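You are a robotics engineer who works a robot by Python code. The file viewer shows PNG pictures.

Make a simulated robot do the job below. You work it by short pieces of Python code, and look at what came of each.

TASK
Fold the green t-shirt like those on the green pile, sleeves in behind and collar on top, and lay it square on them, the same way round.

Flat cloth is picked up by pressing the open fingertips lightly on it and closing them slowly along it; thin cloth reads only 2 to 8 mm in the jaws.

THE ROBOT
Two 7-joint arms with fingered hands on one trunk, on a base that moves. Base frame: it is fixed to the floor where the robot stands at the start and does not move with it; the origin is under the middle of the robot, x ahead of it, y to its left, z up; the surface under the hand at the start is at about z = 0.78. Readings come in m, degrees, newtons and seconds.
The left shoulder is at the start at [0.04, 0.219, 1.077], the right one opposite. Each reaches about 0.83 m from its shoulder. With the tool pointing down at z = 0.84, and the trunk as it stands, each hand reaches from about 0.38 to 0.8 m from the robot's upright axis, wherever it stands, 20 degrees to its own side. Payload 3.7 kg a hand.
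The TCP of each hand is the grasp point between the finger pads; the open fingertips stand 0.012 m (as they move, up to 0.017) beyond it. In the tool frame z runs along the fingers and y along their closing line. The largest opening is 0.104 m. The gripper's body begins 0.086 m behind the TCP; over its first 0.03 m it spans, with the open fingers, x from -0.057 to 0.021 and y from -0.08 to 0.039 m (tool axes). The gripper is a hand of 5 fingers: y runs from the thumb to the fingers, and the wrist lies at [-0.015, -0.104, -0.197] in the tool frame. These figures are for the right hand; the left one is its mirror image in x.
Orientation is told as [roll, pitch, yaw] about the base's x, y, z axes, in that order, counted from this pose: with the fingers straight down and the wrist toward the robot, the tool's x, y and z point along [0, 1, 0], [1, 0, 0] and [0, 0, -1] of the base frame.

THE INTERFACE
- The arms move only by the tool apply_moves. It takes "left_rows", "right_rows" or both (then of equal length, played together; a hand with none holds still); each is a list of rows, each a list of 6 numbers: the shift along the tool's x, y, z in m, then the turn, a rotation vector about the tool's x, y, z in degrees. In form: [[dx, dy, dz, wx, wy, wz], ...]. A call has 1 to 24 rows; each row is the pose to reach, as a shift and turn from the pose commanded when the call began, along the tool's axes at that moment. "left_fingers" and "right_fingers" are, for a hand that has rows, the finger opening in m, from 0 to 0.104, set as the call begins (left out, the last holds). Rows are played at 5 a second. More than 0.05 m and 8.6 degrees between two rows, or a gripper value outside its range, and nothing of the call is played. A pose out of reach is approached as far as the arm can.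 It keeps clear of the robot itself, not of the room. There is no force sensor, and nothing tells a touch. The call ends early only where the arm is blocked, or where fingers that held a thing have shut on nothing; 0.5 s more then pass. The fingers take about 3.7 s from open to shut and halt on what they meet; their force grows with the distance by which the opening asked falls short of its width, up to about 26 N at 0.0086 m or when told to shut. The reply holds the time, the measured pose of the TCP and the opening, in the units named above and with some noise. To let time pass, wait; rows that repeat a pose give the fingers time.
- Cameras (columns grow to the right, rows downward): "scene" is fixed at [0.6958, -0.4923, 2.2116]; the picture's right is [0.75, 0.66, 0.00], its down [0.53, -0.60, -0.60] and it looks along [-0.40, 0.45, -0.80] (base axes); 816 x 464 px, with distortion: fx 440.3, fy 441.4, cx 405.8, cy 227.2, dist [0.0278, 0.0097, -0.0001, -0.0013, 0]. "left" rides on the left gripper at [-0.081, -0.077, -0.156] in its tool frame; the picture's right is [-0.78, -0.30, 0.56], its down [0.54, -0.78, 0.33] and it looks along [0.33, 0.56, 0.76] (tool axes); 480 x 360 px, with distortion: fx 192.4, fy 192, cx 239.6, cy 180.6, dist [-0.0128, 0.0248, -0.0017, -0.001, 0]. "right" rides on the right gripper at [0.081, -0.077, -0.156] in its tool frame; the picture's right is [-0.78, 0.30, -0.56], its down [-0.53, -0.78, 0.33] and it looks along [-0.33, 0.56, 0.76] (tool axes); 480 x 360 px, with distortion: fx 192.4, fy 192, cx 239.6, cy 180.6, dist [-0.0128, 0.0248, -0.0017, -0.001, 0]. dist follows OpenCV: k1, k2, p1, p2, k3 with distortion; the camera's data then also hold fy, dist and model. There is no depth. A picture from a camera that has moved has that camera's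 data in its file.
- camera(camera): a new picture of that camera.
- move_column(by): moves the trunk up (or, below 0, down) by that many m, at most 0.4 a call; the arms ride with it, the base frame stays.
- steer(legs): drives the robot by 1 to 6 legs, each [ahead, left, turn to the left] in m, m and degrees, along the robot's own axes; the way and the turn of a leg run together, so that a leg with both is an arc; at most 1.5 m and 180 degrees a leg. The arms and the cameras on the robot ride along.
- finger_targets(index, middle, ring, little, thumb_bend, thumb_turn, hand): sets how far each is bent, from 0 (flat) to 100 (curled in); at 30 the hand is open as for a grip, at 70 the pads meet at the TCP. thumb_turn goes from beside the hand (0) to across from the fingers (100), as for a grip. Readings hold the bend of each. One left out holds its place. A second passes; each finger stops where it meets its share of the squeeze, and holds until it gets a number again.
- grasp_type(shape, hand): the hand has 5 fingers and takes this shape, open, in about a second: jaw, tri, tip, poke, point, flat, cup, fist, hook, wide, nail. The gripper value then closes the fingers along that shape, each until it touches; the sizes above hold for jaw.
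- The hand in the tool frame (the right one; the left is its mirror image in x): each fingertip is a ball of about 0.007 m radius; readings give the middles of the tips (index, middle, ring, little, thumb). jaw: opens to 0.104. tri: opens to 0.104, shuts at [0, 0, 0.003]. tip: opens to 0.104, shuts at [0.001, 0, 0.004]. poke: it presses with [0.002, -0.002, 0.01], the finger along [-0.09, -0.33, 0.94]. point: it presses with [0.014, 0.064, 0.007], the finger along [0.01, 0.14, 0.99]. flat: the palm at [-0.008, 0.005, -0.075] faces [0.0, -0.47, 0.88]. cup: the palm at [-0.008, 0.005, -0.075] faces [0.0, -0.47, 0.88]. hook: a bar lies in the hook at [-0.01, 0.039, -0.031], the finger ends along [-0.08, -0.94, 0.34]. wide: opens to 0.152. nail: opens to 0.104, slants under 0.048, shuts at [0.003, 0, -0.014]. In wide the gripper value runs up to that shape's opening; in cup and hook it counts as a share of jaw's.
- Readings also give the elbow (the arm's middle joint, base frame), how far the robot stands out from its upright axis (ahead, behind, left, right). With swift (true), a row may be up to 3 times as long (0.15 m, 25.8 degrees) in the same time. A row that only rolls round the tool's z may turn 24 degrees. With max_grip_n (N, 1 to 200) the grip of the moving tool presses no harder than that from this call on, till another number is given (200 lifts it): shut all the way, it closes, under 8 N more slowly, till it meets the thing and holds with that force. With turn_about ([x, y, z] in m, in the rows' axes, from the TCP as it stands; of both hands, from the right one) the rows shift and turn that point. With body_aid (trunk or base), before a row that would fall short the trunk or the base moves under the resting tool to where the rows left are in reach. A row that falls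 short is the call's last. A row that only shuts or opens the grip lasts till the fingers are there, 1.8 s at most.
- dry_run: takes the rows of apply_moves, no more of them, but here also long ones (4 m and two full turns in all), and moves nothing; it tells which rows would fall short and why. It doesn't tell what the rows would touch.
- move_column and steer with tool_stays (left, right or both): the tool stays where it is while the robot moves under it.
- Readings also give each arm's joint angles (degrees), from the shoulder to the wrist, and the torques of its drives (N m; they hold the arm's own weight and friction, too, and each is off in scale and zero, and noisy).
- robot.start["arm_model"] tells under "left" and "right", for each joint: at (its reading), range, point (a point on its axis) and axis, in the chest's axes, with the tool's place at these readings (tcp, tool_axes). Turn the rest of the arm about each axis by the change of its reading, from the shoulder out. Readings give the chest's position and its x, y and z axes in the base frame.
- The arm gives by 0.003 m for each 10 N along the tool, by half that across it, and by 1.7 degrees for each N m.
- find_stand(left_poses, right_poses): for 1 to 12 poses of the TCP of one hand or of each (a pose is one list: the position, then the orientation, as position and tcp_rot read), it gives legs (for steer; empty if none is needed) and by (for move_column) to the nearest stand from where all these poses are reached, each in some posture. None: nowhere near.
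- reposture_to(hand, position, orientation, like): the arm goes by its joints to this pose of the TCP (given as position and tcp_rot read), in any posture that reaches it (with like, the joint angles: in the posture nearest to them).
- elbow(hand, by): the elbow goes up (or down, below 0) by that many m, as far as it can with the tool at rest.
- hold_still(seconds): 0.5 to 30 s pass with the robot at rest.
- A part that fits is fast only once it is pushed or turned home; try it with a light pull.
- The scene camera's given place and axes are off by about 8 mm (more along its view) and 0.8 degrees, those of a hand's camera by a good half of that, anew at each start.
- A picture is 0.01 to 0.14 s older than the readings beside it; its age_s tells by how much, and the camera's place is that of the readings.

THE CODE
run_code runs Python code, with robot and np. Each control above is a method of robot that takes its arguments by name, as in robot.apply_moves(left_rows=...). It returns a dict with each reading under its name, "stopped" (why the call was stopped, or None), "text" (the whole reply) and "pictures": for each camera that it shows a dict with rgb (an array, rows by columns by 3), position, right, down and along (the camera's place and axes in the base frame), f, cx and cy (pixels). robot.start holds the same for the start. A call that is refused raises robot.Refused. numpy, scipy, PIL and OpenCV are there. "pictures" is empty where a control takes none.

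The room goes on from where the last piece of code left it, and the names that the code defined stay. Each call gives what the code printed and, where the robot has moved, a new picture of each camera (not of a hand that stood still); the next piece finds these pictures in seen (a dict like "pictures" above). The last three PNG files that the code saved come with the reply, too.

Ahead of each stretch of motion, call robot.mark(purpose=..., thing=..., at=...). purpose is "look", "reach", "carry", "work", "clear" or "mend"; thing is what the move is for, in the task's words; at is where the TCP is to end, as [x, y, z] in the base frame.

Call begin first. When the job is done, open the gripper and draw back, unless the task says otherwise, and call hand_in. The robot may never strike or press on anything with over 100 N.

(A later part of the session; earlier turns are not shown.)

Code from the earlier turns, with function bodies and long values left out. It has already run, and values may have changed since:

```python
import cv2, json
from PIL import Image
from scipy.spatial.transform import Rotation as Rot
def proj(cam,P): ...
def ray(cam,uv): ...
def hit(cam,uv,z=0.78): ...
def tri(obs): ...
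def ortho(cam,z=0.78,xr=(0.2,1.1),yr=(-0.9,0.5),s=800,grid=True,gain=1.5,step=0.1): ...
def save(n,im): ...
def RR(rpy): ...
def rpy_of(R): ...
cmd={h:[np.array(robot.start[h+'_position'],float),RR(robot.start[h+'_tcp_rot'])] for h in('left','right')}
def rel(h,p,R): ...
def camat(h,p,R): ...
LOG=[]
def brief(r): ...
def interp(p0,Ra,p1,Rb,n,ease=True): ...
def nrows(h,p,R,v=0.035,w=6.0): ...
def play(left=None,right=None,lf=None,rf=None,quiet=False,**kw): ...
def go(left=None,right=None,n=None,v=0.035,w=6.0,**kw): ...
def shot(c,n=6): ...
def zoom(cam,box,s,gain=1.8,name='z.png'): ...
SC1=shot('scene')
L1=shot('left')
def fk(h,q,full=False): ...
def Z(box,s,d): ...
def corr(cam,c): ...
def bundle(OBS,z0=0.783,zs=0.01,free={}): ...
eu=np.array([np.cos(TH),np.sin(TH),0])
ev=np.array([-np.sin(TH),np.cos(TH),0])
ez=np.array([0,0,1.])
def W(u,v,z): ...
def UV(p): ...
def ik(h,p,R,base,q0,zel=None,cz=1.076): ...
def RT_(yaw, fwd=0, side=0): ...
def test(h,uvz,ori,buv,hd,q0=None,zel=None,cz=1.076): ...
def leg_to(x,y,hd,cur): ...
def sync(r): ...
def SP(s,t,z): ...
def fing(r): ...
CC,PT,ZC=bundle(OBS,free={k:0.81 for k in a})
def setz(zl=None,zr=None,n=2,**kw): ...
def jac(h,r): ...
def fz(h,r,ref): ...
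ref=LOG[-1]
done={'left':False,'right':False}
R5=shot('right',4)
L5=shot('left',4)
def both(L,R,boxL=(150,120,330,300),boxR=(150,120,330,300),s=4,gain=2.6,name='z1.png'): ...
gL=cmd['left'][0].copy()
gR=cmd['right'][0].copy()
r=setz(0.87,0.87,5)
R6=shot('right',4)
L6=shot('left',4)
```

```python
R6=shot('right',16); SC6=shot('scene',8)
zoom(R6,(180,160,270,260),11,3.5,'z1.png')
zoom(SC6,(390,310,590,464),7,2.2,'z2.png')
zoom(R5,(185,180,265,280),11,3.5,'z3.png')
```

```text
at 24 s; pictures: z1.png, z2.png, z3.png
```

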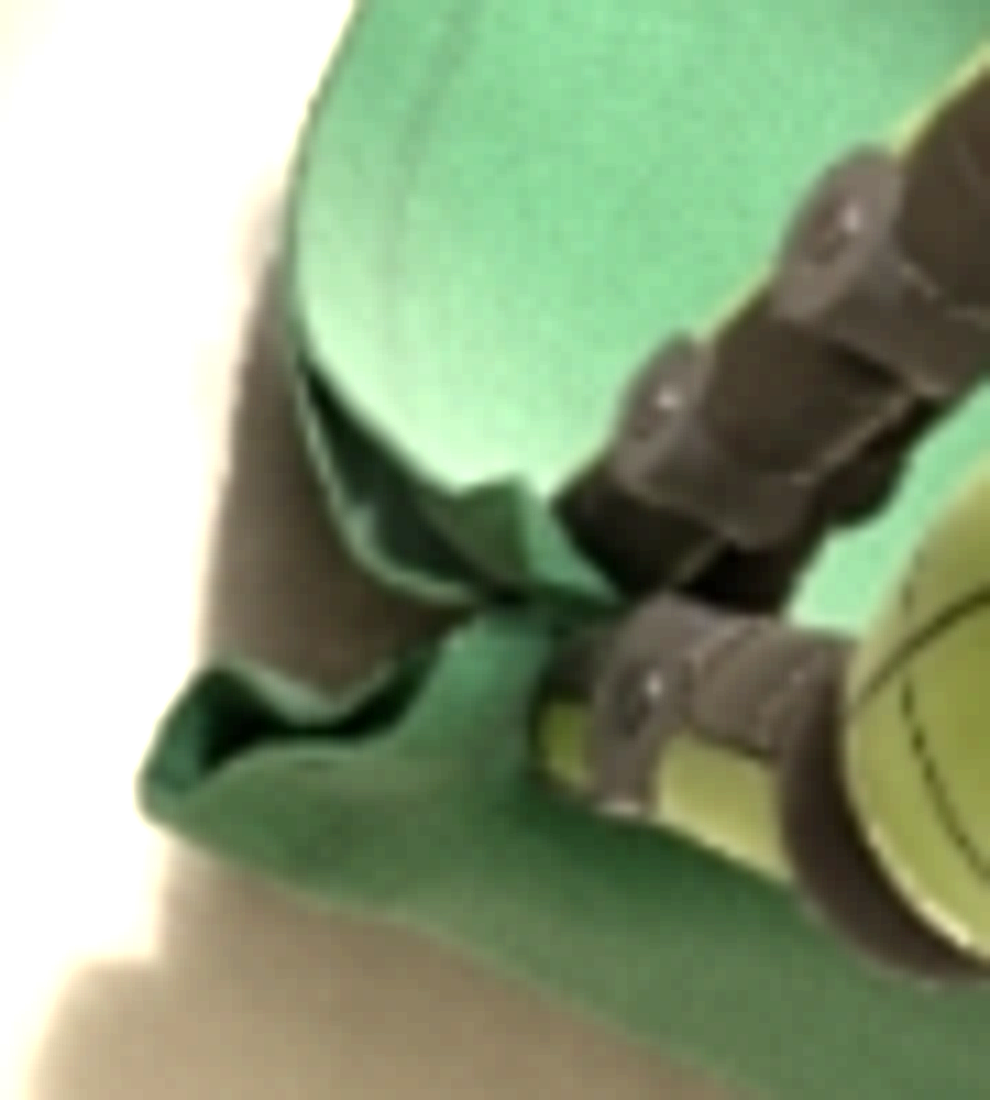

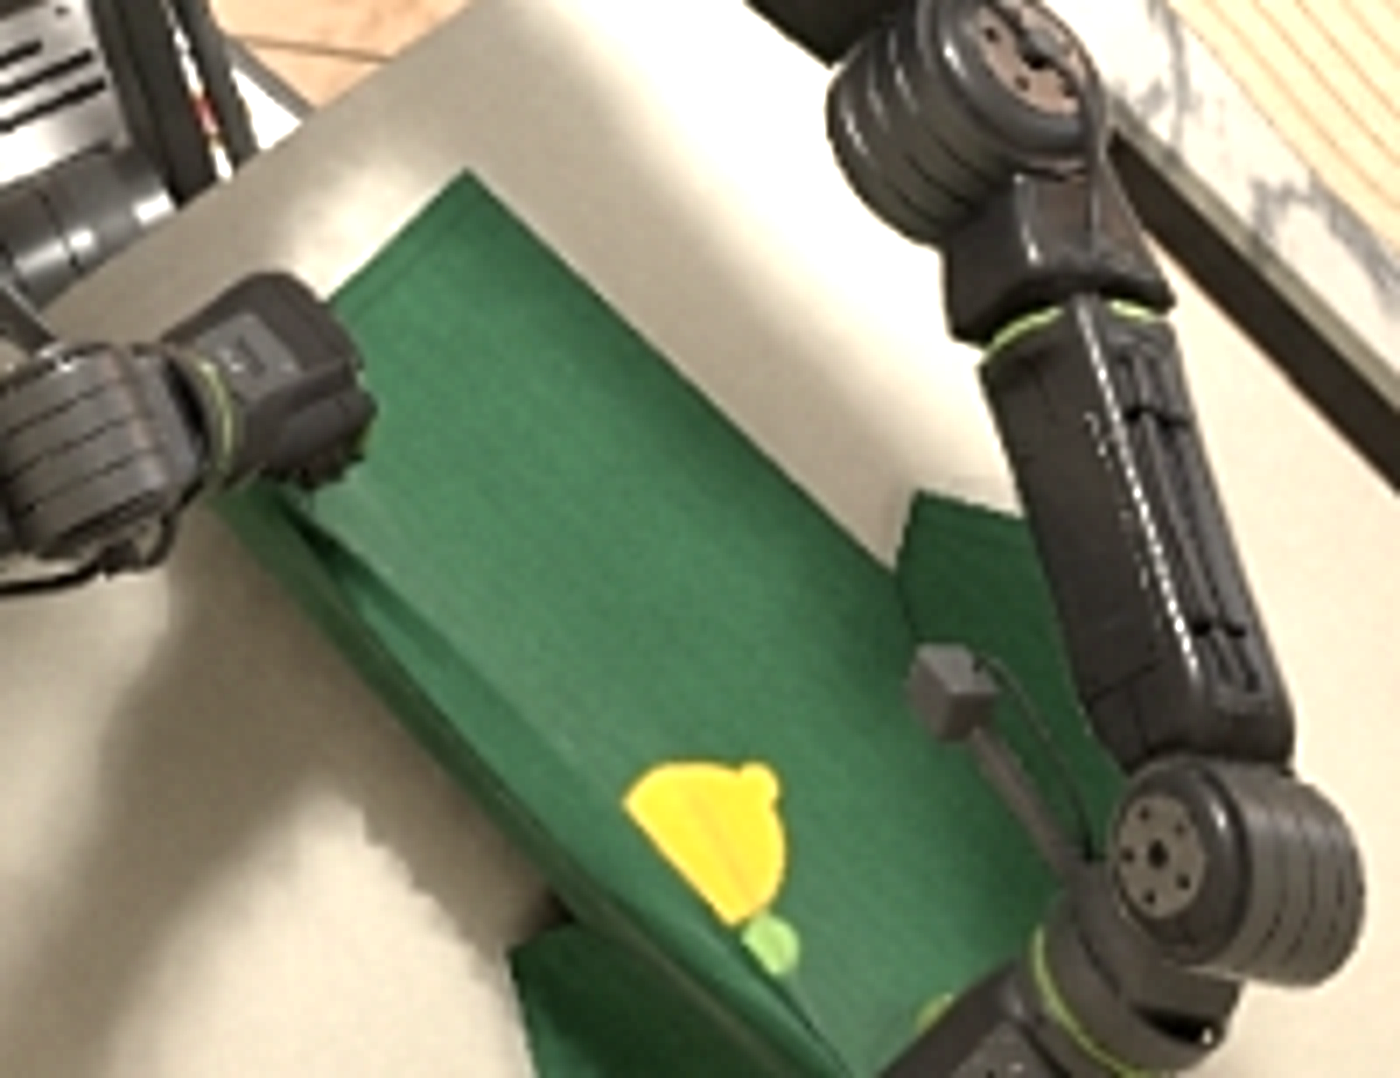

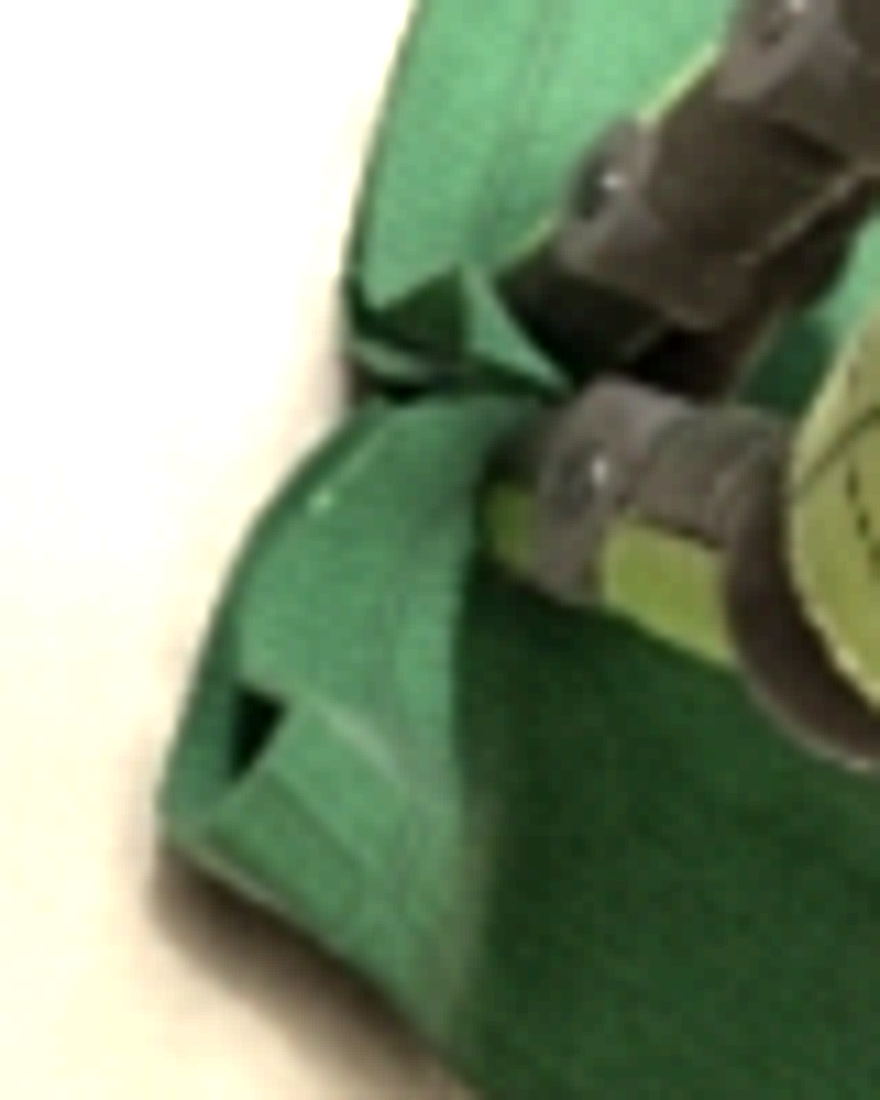

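```python
uL,uR=UV(gL)[0],UV(gR)[0]; print(UV(gL),UV(gR),np.linalg.norm(gL-gR))
D=np.linalg.norm((gL-gR)[:2]); uR=0.462; uL=uR+D+0.003
def poses(v,z,tl,tr,fl=0,dv=0):
    return (W(uL,v+dv,z),RT_(-90,fl,tl)),(W(uR,v,z),RT_(90,0,tr))
key=[poses(-0.03,1.0,-20,10,4),poses(-0.07,1.15,-40,20,8),poses(0.02,1.08,-35,15,6),poses(0.12,0.97,-30,5,2),poses(0.22,0.86,-25,0,0),poses(0.27,0.803,-20,0,0),poses(0.29,0.82,-20,0,0)]
print(robot.dry_run(left_rows=[rel('left',*k[0]) for k in key],right_rows=[rel('right',*k[1]) for k in key])['text'])
base=LOG[-1]['robot x, y, heading']
for i,h in enumerate(('left','right')):
    q=np.array(LOG[-1][h+'_joint angles'])
    for k in key:
        q,e,pts=ik(h,*k[i],base,q); print(h,round(e,3),q.round(0),UV(pts[3]).round(2))
mb,_=tri([(corr(L1,CC['left']),np.array([221,103.5])),(corr(SC1,CC['scene']),Z((380,270),5,dict(a=(1452,893)))['a'])]); print('marble corner',UV(mb),_)
```

```text
[0.82788692 0.03278083 0.7905    ] [0.46274652 0.0077112  0.79      ] 0.36600034152989536
every row is in reach
left fingertips at the last pose, as now bent (base frame): [[0.866, 0.111, 0.818], [0.882, 0.108, 0.817], [0.899, 0.106, 0.82], [0.914, 0.105, 0.833], [0.874, 0.124, 0.813]]
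right fingertips at the last pose, as now bent (base frame): [[0.507, 0.191, 0.816], [0.519, 0.19, 0.815], [0.539, 0.182, 0.819], [0.554, 0.181, 0.832], [0.51, 0.176, 0.816]]
left 0.0 [ 87.  10. -53.  34. 104. -73. -61.] [0.58 0.26 1.07]
left 0.0 [ 94.   8. -44.  31. 111. -67. -60.] [0.57 0.25 1.12]
left 0.0 [ 85.  21. -44.  46. 112. -72. -59.] [0.58 0.32 1.06]
left 0.0 [ 75.  30. -43.  46. 115. -80. -69.] [0.56 0.37 1.02]
left 0.0 [ 70.  33. -44.  29. 114. -89. -88.] [0.55 0.39 1.  ]
left 0.002 [  74.   29.  -48.    8.  110.  -93. -104.] [0.56 0.36 1.01]
left 0.003 [  76.   31.  -48.    8.  110.  -96. -104.] [0.56 0.37 1.02]
right 0.0 [ 78.  44. -54. 123. 116. -74. -22.] [ 0.35 -0.4   1.04]
right 0.0 [ 89.  45. -42. 108. 134. -83. -22.] [ 0.35 -0.4   1.09]
right 0.0 [ 88.  35. -52. 118. 120. -72. -13.] [ 0.4  -0.36  1.08]
right 0.0 [ 86.  17. -70. 118.  97. -66.  -1.] [ 0.45 -0.28  1.06]
right 0.0 [ 80.  -2. -85. 106.  78. -61.   5.] [ 0.48 -0.18  1.02]
right 0.0 [ 74. -10. -92.  95.  72. -56.   4.] [ 0.47 -0.13  0.99]
right 0.0 [ 76. -14. -90.  92.  74. -57.   4.] [ 0.48 -0.11  1.  ]
marble corner [1.04177039 0.44701863 0.82817295] [array([ 0.7, -0.1]), array([ 0.7, -0.7])]
at 24 s; pictures: scene
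```

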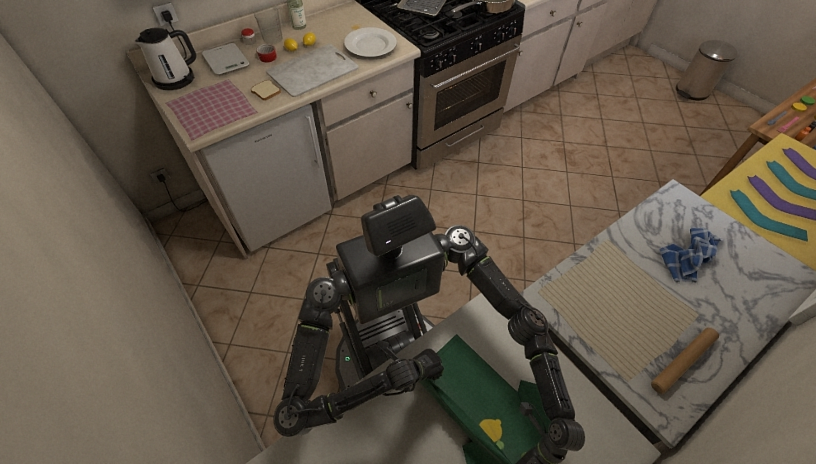

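```python
from scipy.interpolate import PchipInterpolator
def spline(h,keys,ts,n):
    P=np.array([cmd[h][0]]+[k[0] for k in keys]); Rs=Rot.from_matrix([cmd[h][1]]+[k[1] for k in keys])
    T=np.r_[0,ts].astype(float); T/=T[-1]
    rv=(Rs[0].inv()*Rs).as_rotvec()
    t=np.arange(1,n+1)/n; t=np.clip(0.6*t+0.4*(0.5-0.5*np.cos(np.pi*t)),0,1)
    p=PchipInterpolator(T,P)(t); w=PchipInterpolator(T,rv)(t)
    return [(p[i],(Rs[0]*Rot.from_rotvec(w[i])).as_matrix()) for i in range(n)]
def through(keys,ts,n,**kw):
    return play(left=spline('left',[k[0] for k in keys],ts,n),right=spline('right',[k[1] for k in keys],ts,n),**kw)
r=through([poses(-0.03,1.0,-20,10,5),poses(-0.075,1.15,-40,20,9)],[1,2.1],16)
R7=shot('right',4);L7=shot('left',4);SC7=shot('scene',4); both(L7,R7,(0,0,480,360),(0,0,480,360),2,2.2)
zoom(SC7,(330,280,600,464),5,2.2,'z2.png')
```

```text
t=28.8 stopped=None
 left: p=[0.7966, -0.2459, 1.1507] rot=[9.2, -39.8, -102.0] w=0.0 elbow=[0.621, 0.131, 1.1061] q=[92.2, 9.5, -43.0, 38.6, 107.7, -64.4, -55.9]
 right: p=[0.4359, -0.1691, 1.1501] rot=[0.1, -20.1, 78.0] w=0.0 elbow=[0.261, -0.467, 1.09] q=[89.0, 45.4, -41.5, 108.9, 134.9, -82.9, -21.9]
 base=[0.191, 0.0433, -24.3] chest=[0.1939, 0.0404, 1.0785] out=[0.72, 0.39, 0.33, 0.52]
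at 30 s; pictures: scene, right, left, z1.png, z2.png
```

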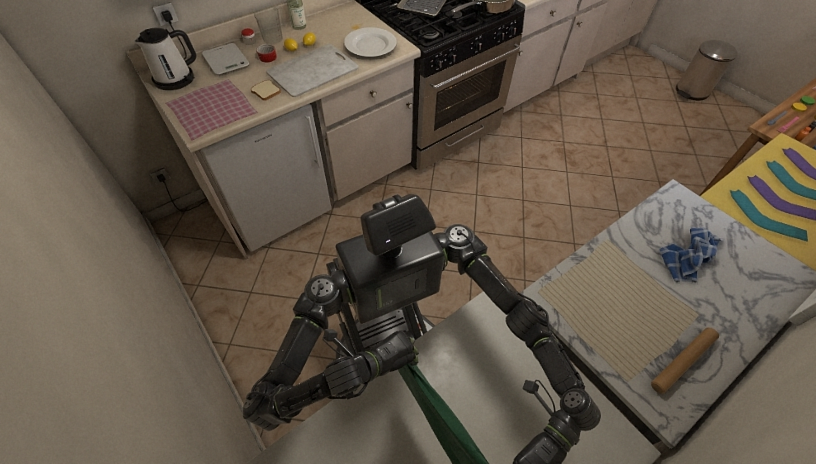

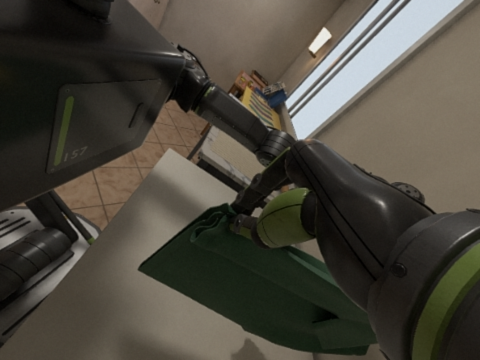

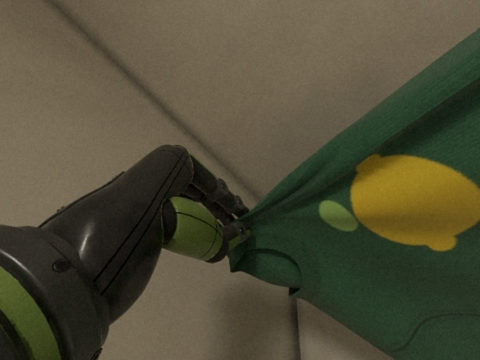

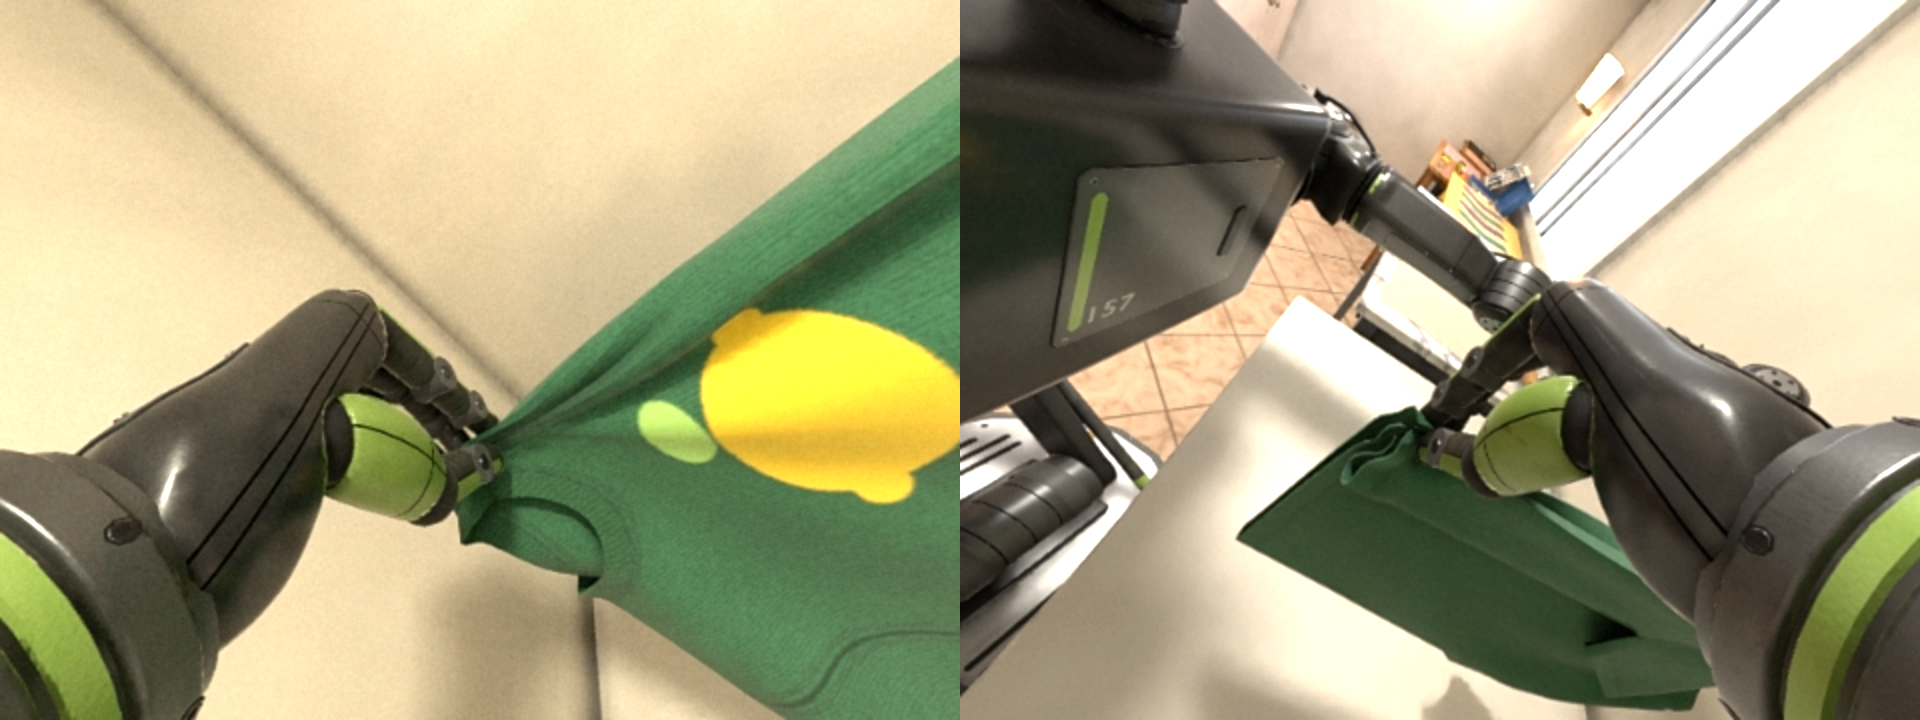

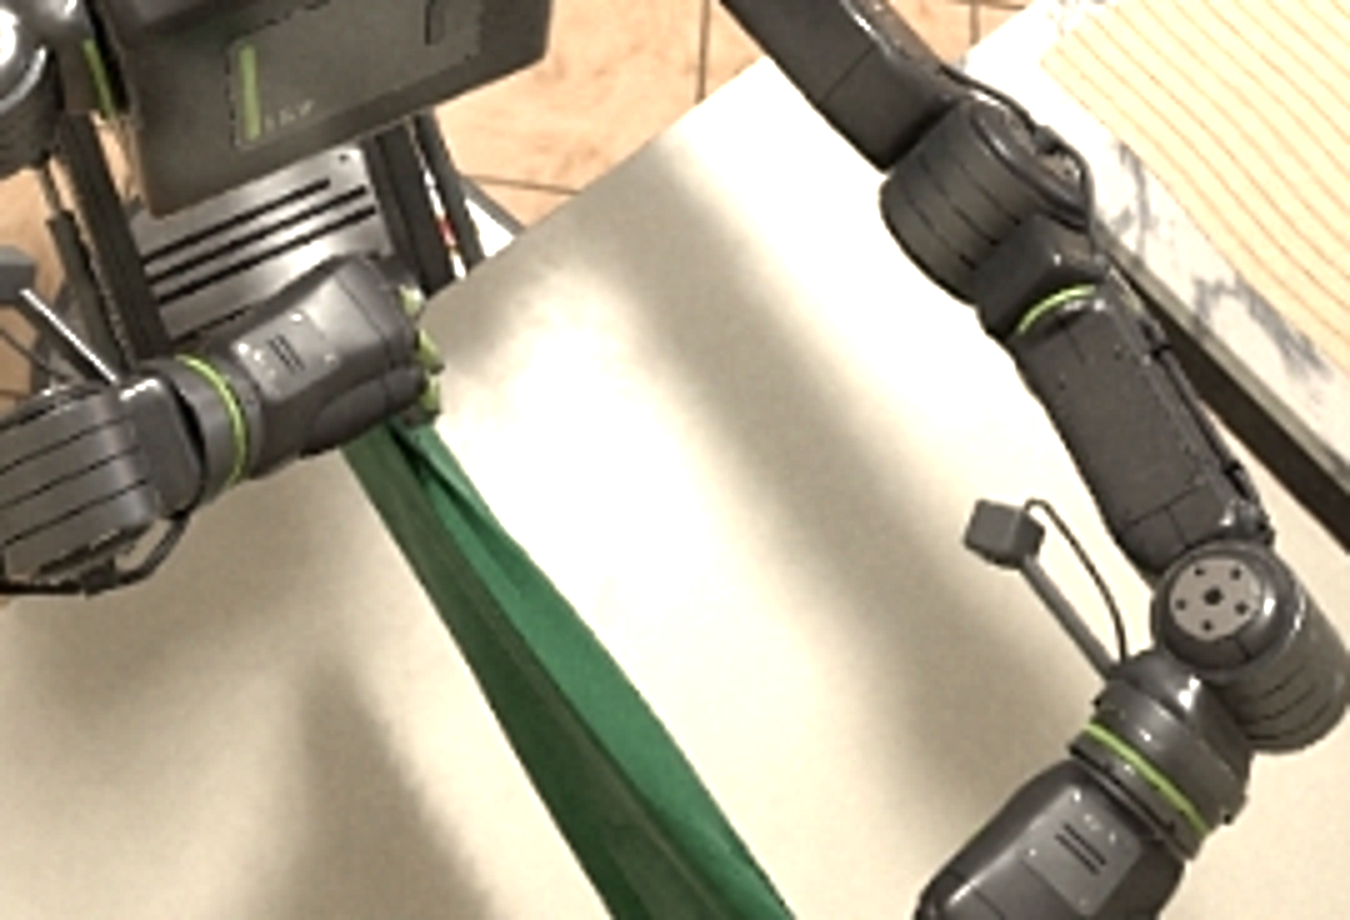

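```python
robot.mark(purpose='work',thing='the green t-shirt: lay it face down with one side folded in',at=W(uL,0.28,0.805).round(3).tolist())
keys=[poses(-0.057,1.122,-38,18,9),poses(0.005,1.065,-34,13,9),poses(0.105,0.97,-28,5,9),poses(0.205,0.875,-20,0,9),poses(0.272,0.825,-15,0,9)]
print(robot.dry_run(left_rows=[rel('left',*k[0]) for k in keys],right_rows=[rel('right',*k[1]) for k in keys])['text'][:150])
r=through(keys,[0.035,0.12,0.26,0.40,0.49],22)
def orthoT(cam,z=0.784,ur=(0.33,1.03),vr=(-0.25,0.45),s=1100,gain=1.8,step=0.05):
    us=ur[1]-np.arange(int((ur[1]-ur[0])*s))/s; vs=vr[1]-np.arange(int((vr[1]-vr[0])*s))/s
    U,V=np.meshgrid(us,vs,indexing='ij'); P=U[...,None]*eu+V[...,None]*ev+z*ez
    uv=np.nan_to_num(proj(cam,P),nan=-10).clip(-1e4,1e4).astype(np.float32)
    im=np.clip(cv2.remap(cam['rgb'],uv[...,0],uv[...,1],cv2.INTER_CUBIC)*float(gain),0,255).astype(np.uint8); ov=im.copy()
    for x in np.arange(np.ceil(ur[0]/step)*step,ur[1],step):
        rr=int(round((ur[1]-x)*s)); cv2.line(ov,(0,rr),(im.shape[1],rr),(0,255,255),1)
        for I in(im,ov): cv2.putText(I,f'{x:.2f}',(2,rr-2),0,0.4,(255,0,0),1)
    for y in np.arange(np.ceil(vr[0]/step)*step,vr[1],step):
        c=int(round((vr[1]-y)*s)); cv2.line(ov,(c,0),(c,im.shape[0]),(0,255,255),1)
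        for I in(im,ov): cv2.putText(I,f'{y:.2f}',(c+2,12),0,0.4,(255,0,0),1)
    return cv2.addWeighted(im,0.78,ov,0.22,0)
def look(n=5,**kw):
    global SC,LL,RRc
    SC=corr(shot('scene',n),CC['scene']);LL=corr(shot('left',n),CC['left']);RRc=corr(shot('right',n),CC['right'])
    save('o1.png',orthoT(SC,**kw)); save('o2.png',np.hstack([orthoT(LL,**kw),orthoT(RRc,**kw)])); both(LL,RRc,(0,0,480,360),(0,0,480,360),2,2.2)
look()
```

```text
every row is in reach
left fingertips at the last pose, as now bent (base frame): [[0.863, 0.091, 0.822], [0.881, 0.091, 0.824], [0.895, 0.09, 0.829],
t=35.2 stopped=None
 left: p=[0.8693, 0.0935, 0.8262] rot=[8.9, -15.2, -101.9] w=0.0 elbow=[0.602, 0.3301, 0.977] q=[61.8, 44.4, -44.4, 49.7, 109.5, -79.3, -86.4]
 right: p=[0.508, 0.1706, 0.8253] rot=[0.1, -0.3, 77.7] w=0.0 elbow=[0.446, -0.226, 1.0159] q=[78.7, -10.8, -91.2, 97.2, 74.7, -55.2, 7.2]
 base=[0.191, 0.0433, -24.3] chest=[0.1952, 0.0437, 1.076] out=[0.65, 0.39, 0.52, 0.28]
at 35 s; pictures: scene, right, left, o1.png, o2.png, z1.png
```

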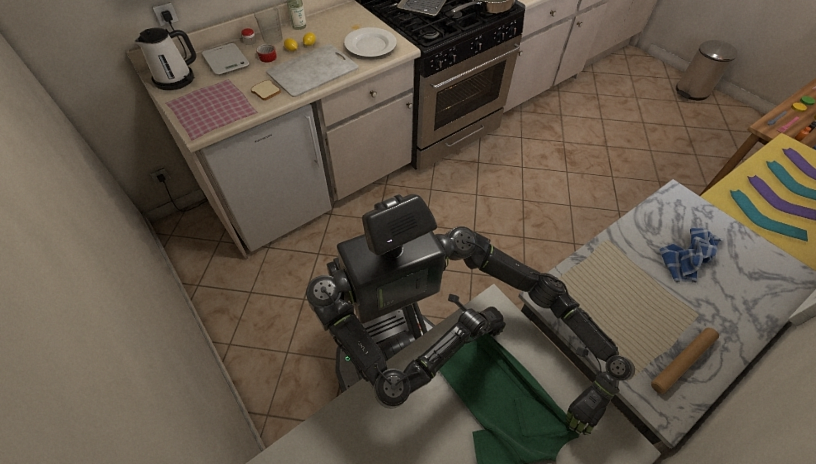

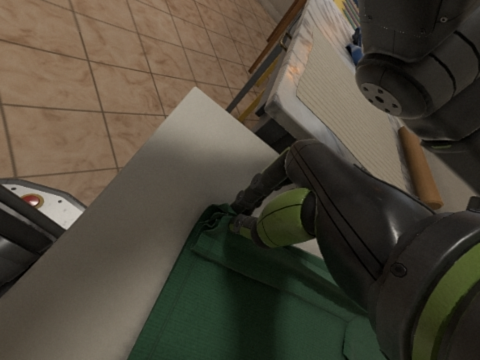

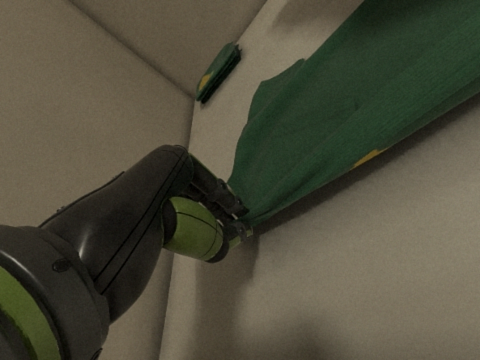

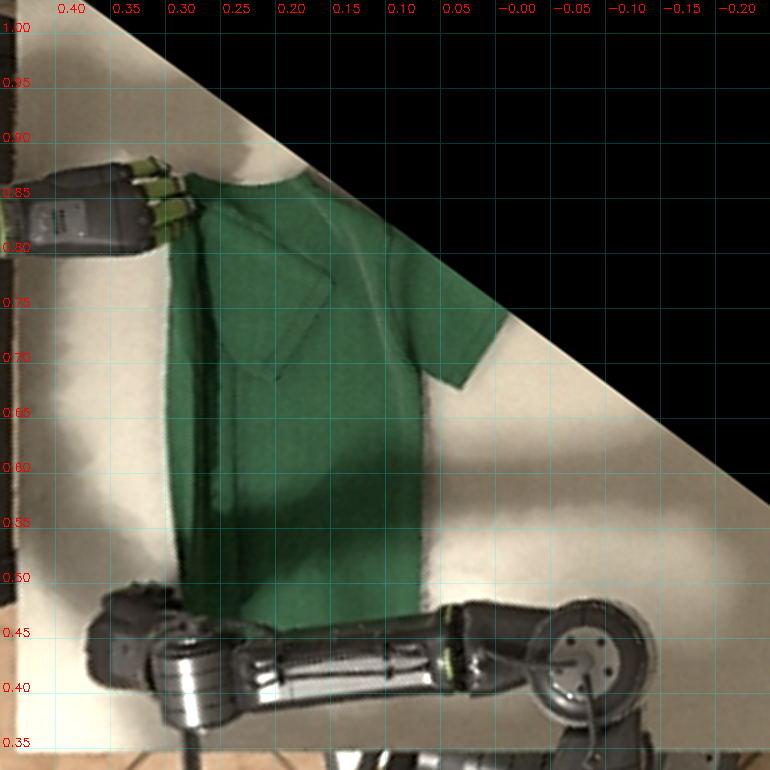

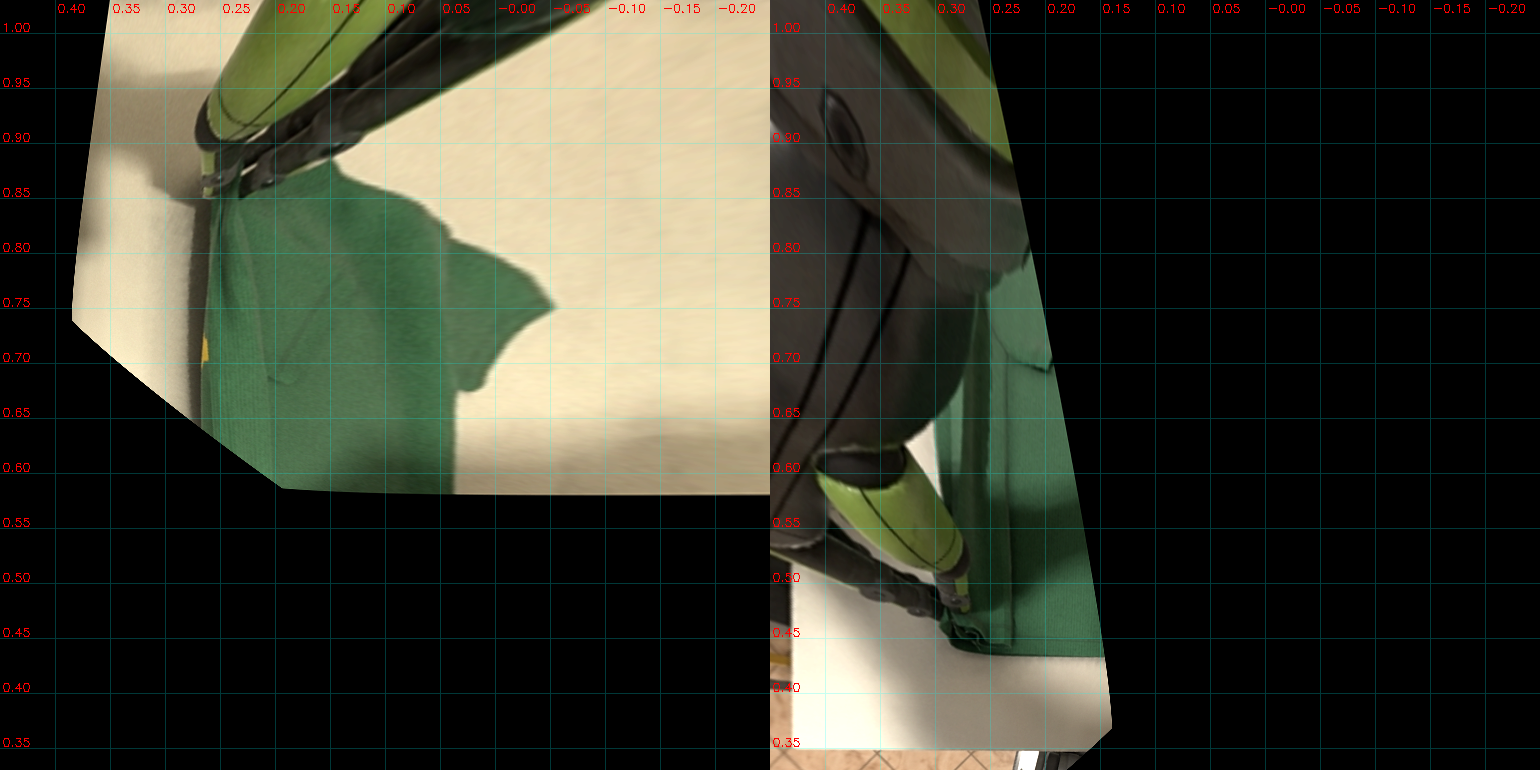

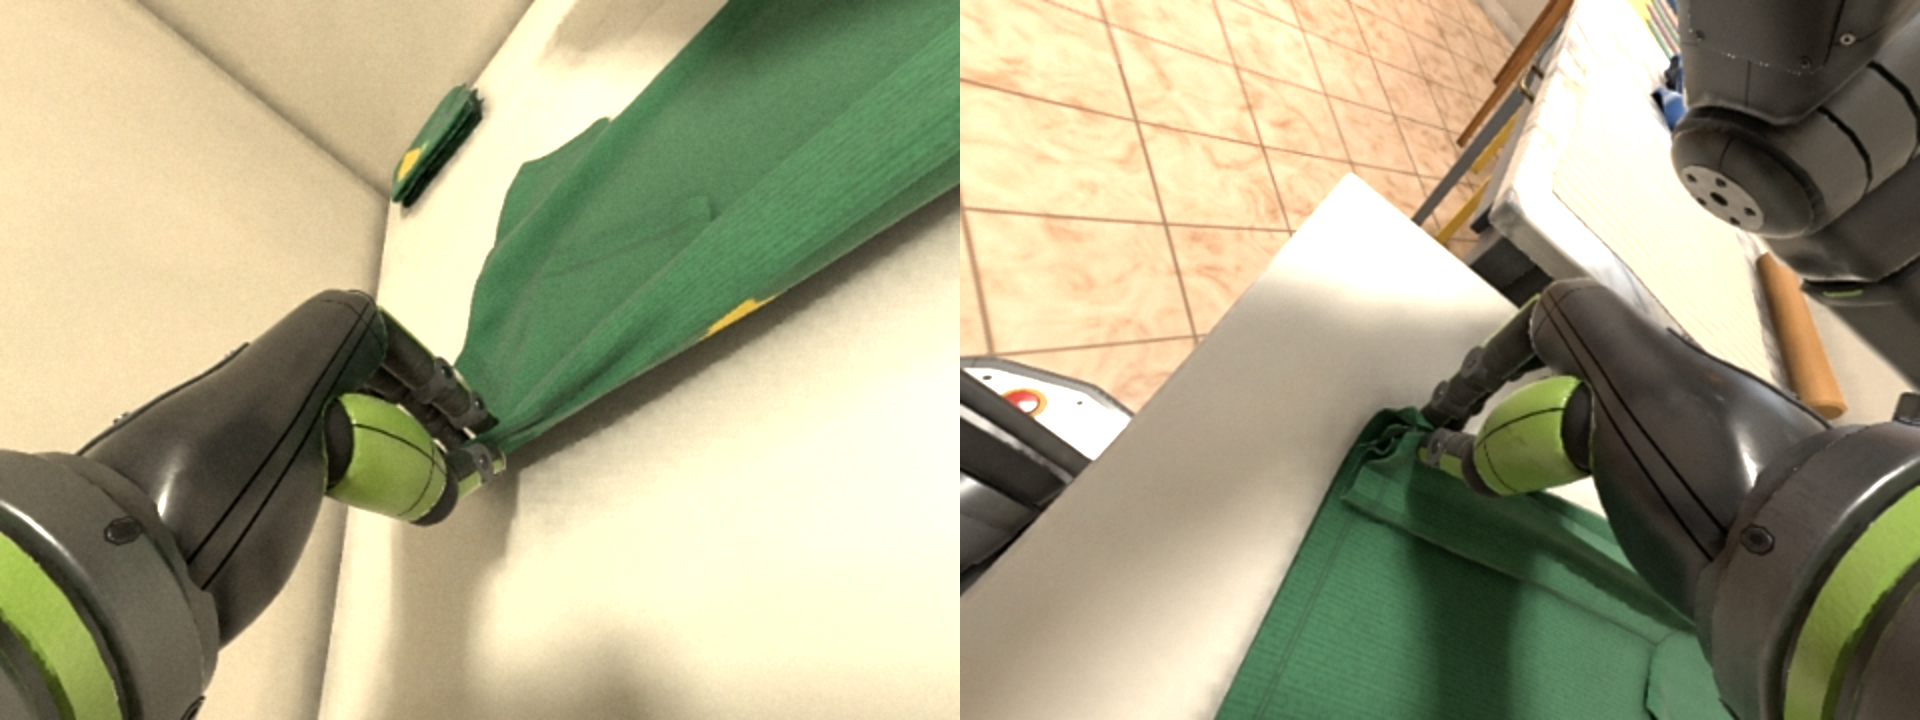

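```python
k1=[poses(0.277,0.803,-22,-6,9)]
k2=[poses(0.285,0.803,-22,-6,9),poses(0.30,0.803,-20,-6,9),poses(0.32,0.806,-15,-3,9),poses(0.33,0.83,-10,0,9),poses(0.30,0.89,-5,0,9)]
t=robot.dry_run(left_rows=[rel('left',*k[0]) for k in k1+k2],right_rows=[rel('right',*k[1]) for k in k1+k2])['text']; print(t[:400])
if t.startswith('every row'):
    r=through(k1,[1],3,quiet=True)
    robot.mark(purpose='clear',thing='the green t-shirt',at=W(uL,0.30,0.89).round(3).tolist())
    r=through(k2,[3,6,9,11,14],14,lf=0.045,rf=0.045)
    look()
```

```text
every row is in reach
left fingertips at the last pose, as now bent (base frame): [[0.869, 0.12, 0.886], [0.887, 0.119, 0.889], [0.901, 0.116, 0.894], [0.913, 0.113, 0.91], [0.877, 0.135, 0.888]]
right fingertips at the last pose, as now bent (base frame): [[0.509, 0.201, 0.886], [0.521, 0.2, 0.884], [0.541, 0.192, 0.889], [0.556, 0.191, 0.902], [0.512, 0.186, 0.886]]
t=39.6 stopped=None
 left: p=[0.8746, 0.1202, 0.8914] rot=[8.8, -5.0, -101.8] w=0.0452 elbow=[0.6109, 0.3371, 1.0221] q=[72.8, 47.2, -50.4, 53.3, 103.3, -85.7, -77.9]
 right: p=[0.5137, 0.1967, 0.8909] rot=[0.0, -0.1, 78.1] w=0.0432 elbow=[0.455, -0.1991, 1.0751] q=[89.5, -16.2, -87.3, 92.5, 85.0, -55.9, 7.5]
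 base=[0.191, 0.0432, -24.3] chest=[0.1951, 0.0436, 1.0763] out=[0.65, 0.39, 0.52, 0.28]
at 40 s; pictures: scene, right, left, o1.png, o2.png, z1.png
```

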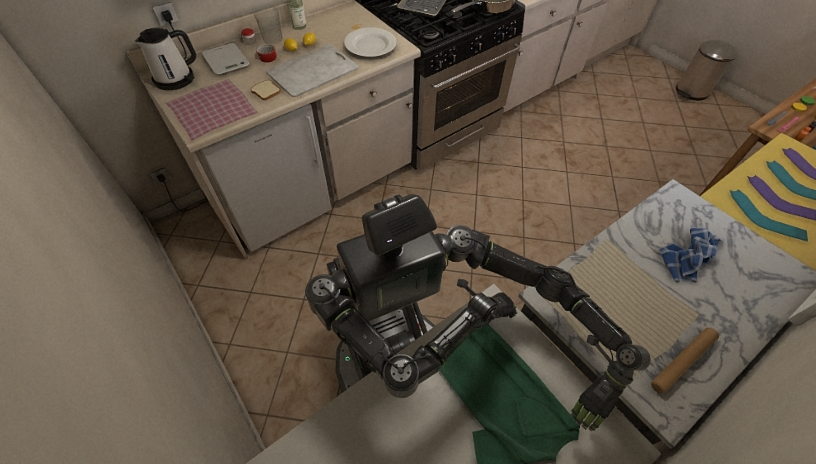

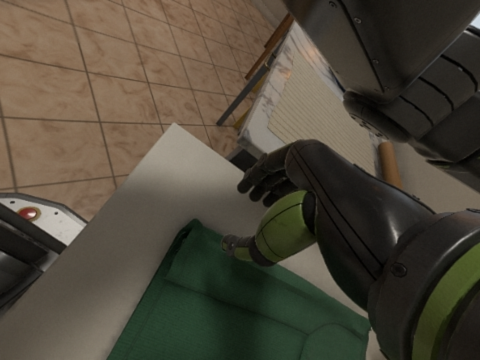

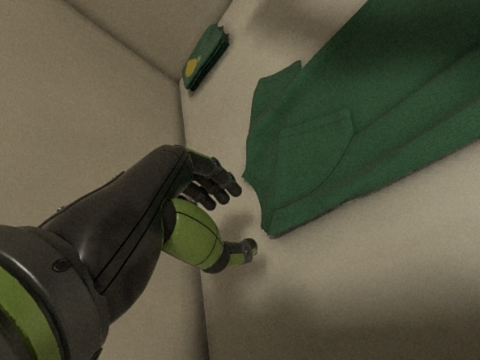

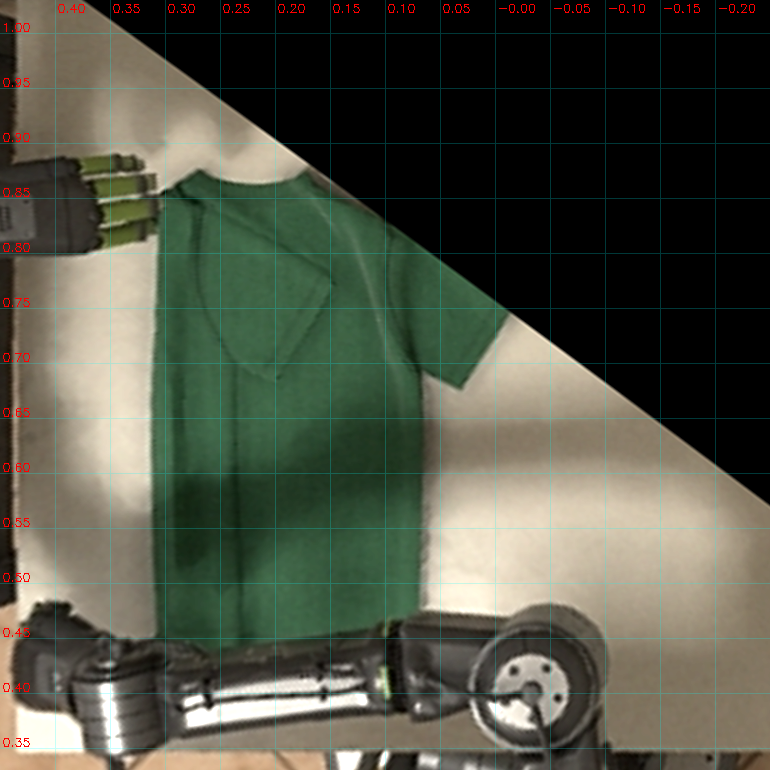

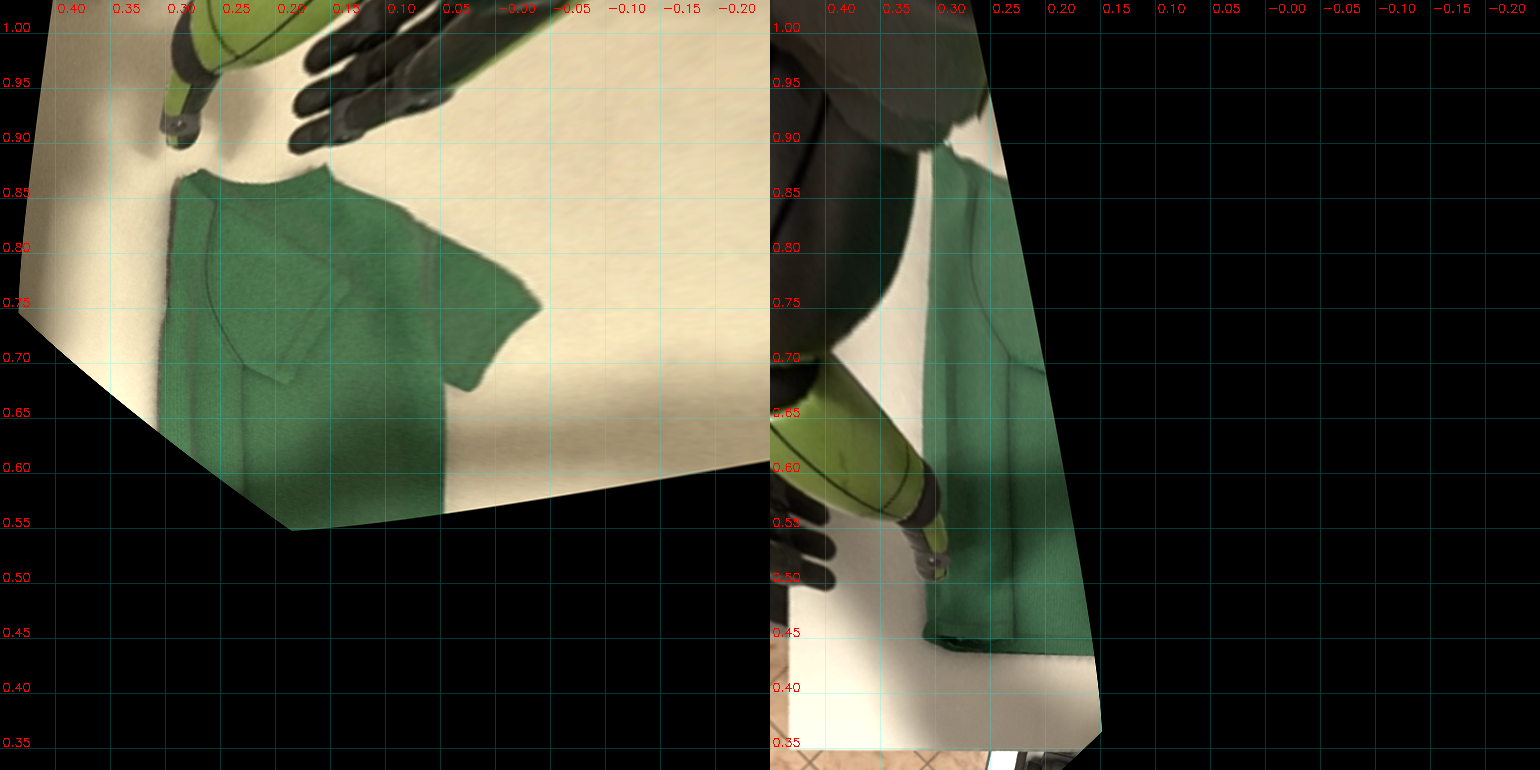

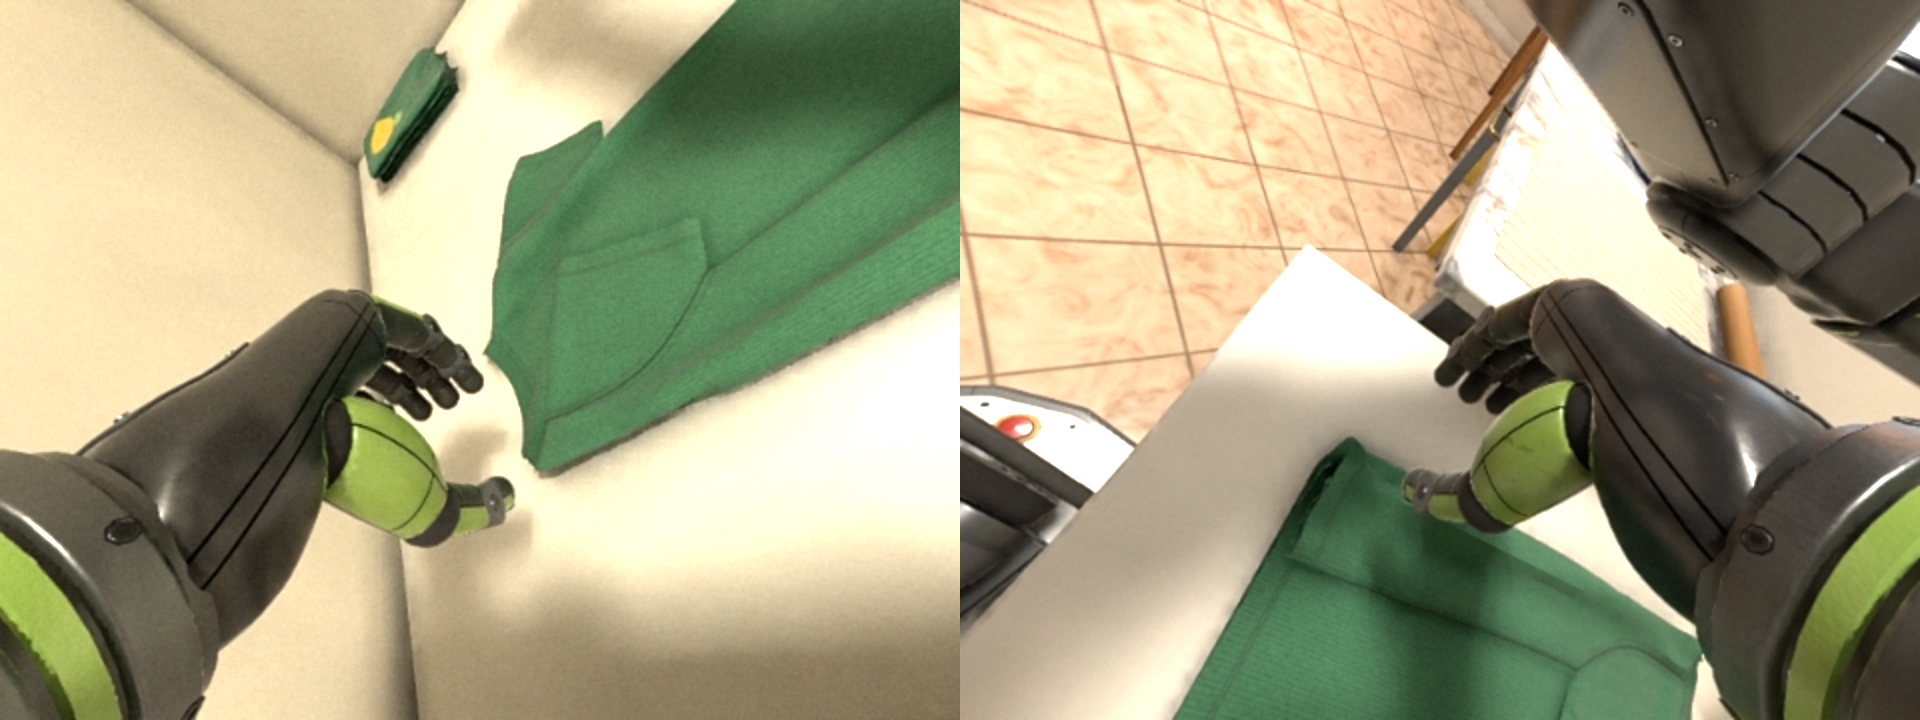

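```python
robot.mark(purpose='reach',thing='the green t-shirt: other sleeve and hem corner',at=W(0.745,0.02,0.82).round(3).tolist())
keys=[((W(0.79,0.15,0.885),RT_(-90,3,0)),(W(0.46,0.18,0.885),RT_(90))),((W(0.745,0.02,0.825),RT_(-90)),(W(0.456,0.079,0.825),RT_(90)))]
r=through(keys,[1,2],10,lf=0.04,rf=0.032)
look(ur=(0.38,0.92),vr=(-0.12,0.36),s=1600)
```

```text
t=42.6 stopped=None
 left: p=[0.7319, -0.1358, 0.8268] rot=[-0.2, 0.0, -101.9] w=0.04 elbow=[0.6199, 0.2139, 0.9771] q=[68.5, 24.1, -60.8, 70.6, 87.7, -72.2, -40.1]
 right: p=[0.4628, -0.0176, 0.8255] rot=[0.1, -0.1, 78.1] w=0.0302 elbow=[0.3571, -0.3988, 1.029] q=[80.7, 24.9, -92.0, 123.5, 82.4, -52.8, -4.6]
 base=[0.191, 0.0433, -24.3] chest=[0.1945, 0.0415, 1.0765] out=[0.63, 0.39, 0.41, 0.39]
at 43 s; pictures: scene, right, left, o1.png, o2.png, z1.png
```

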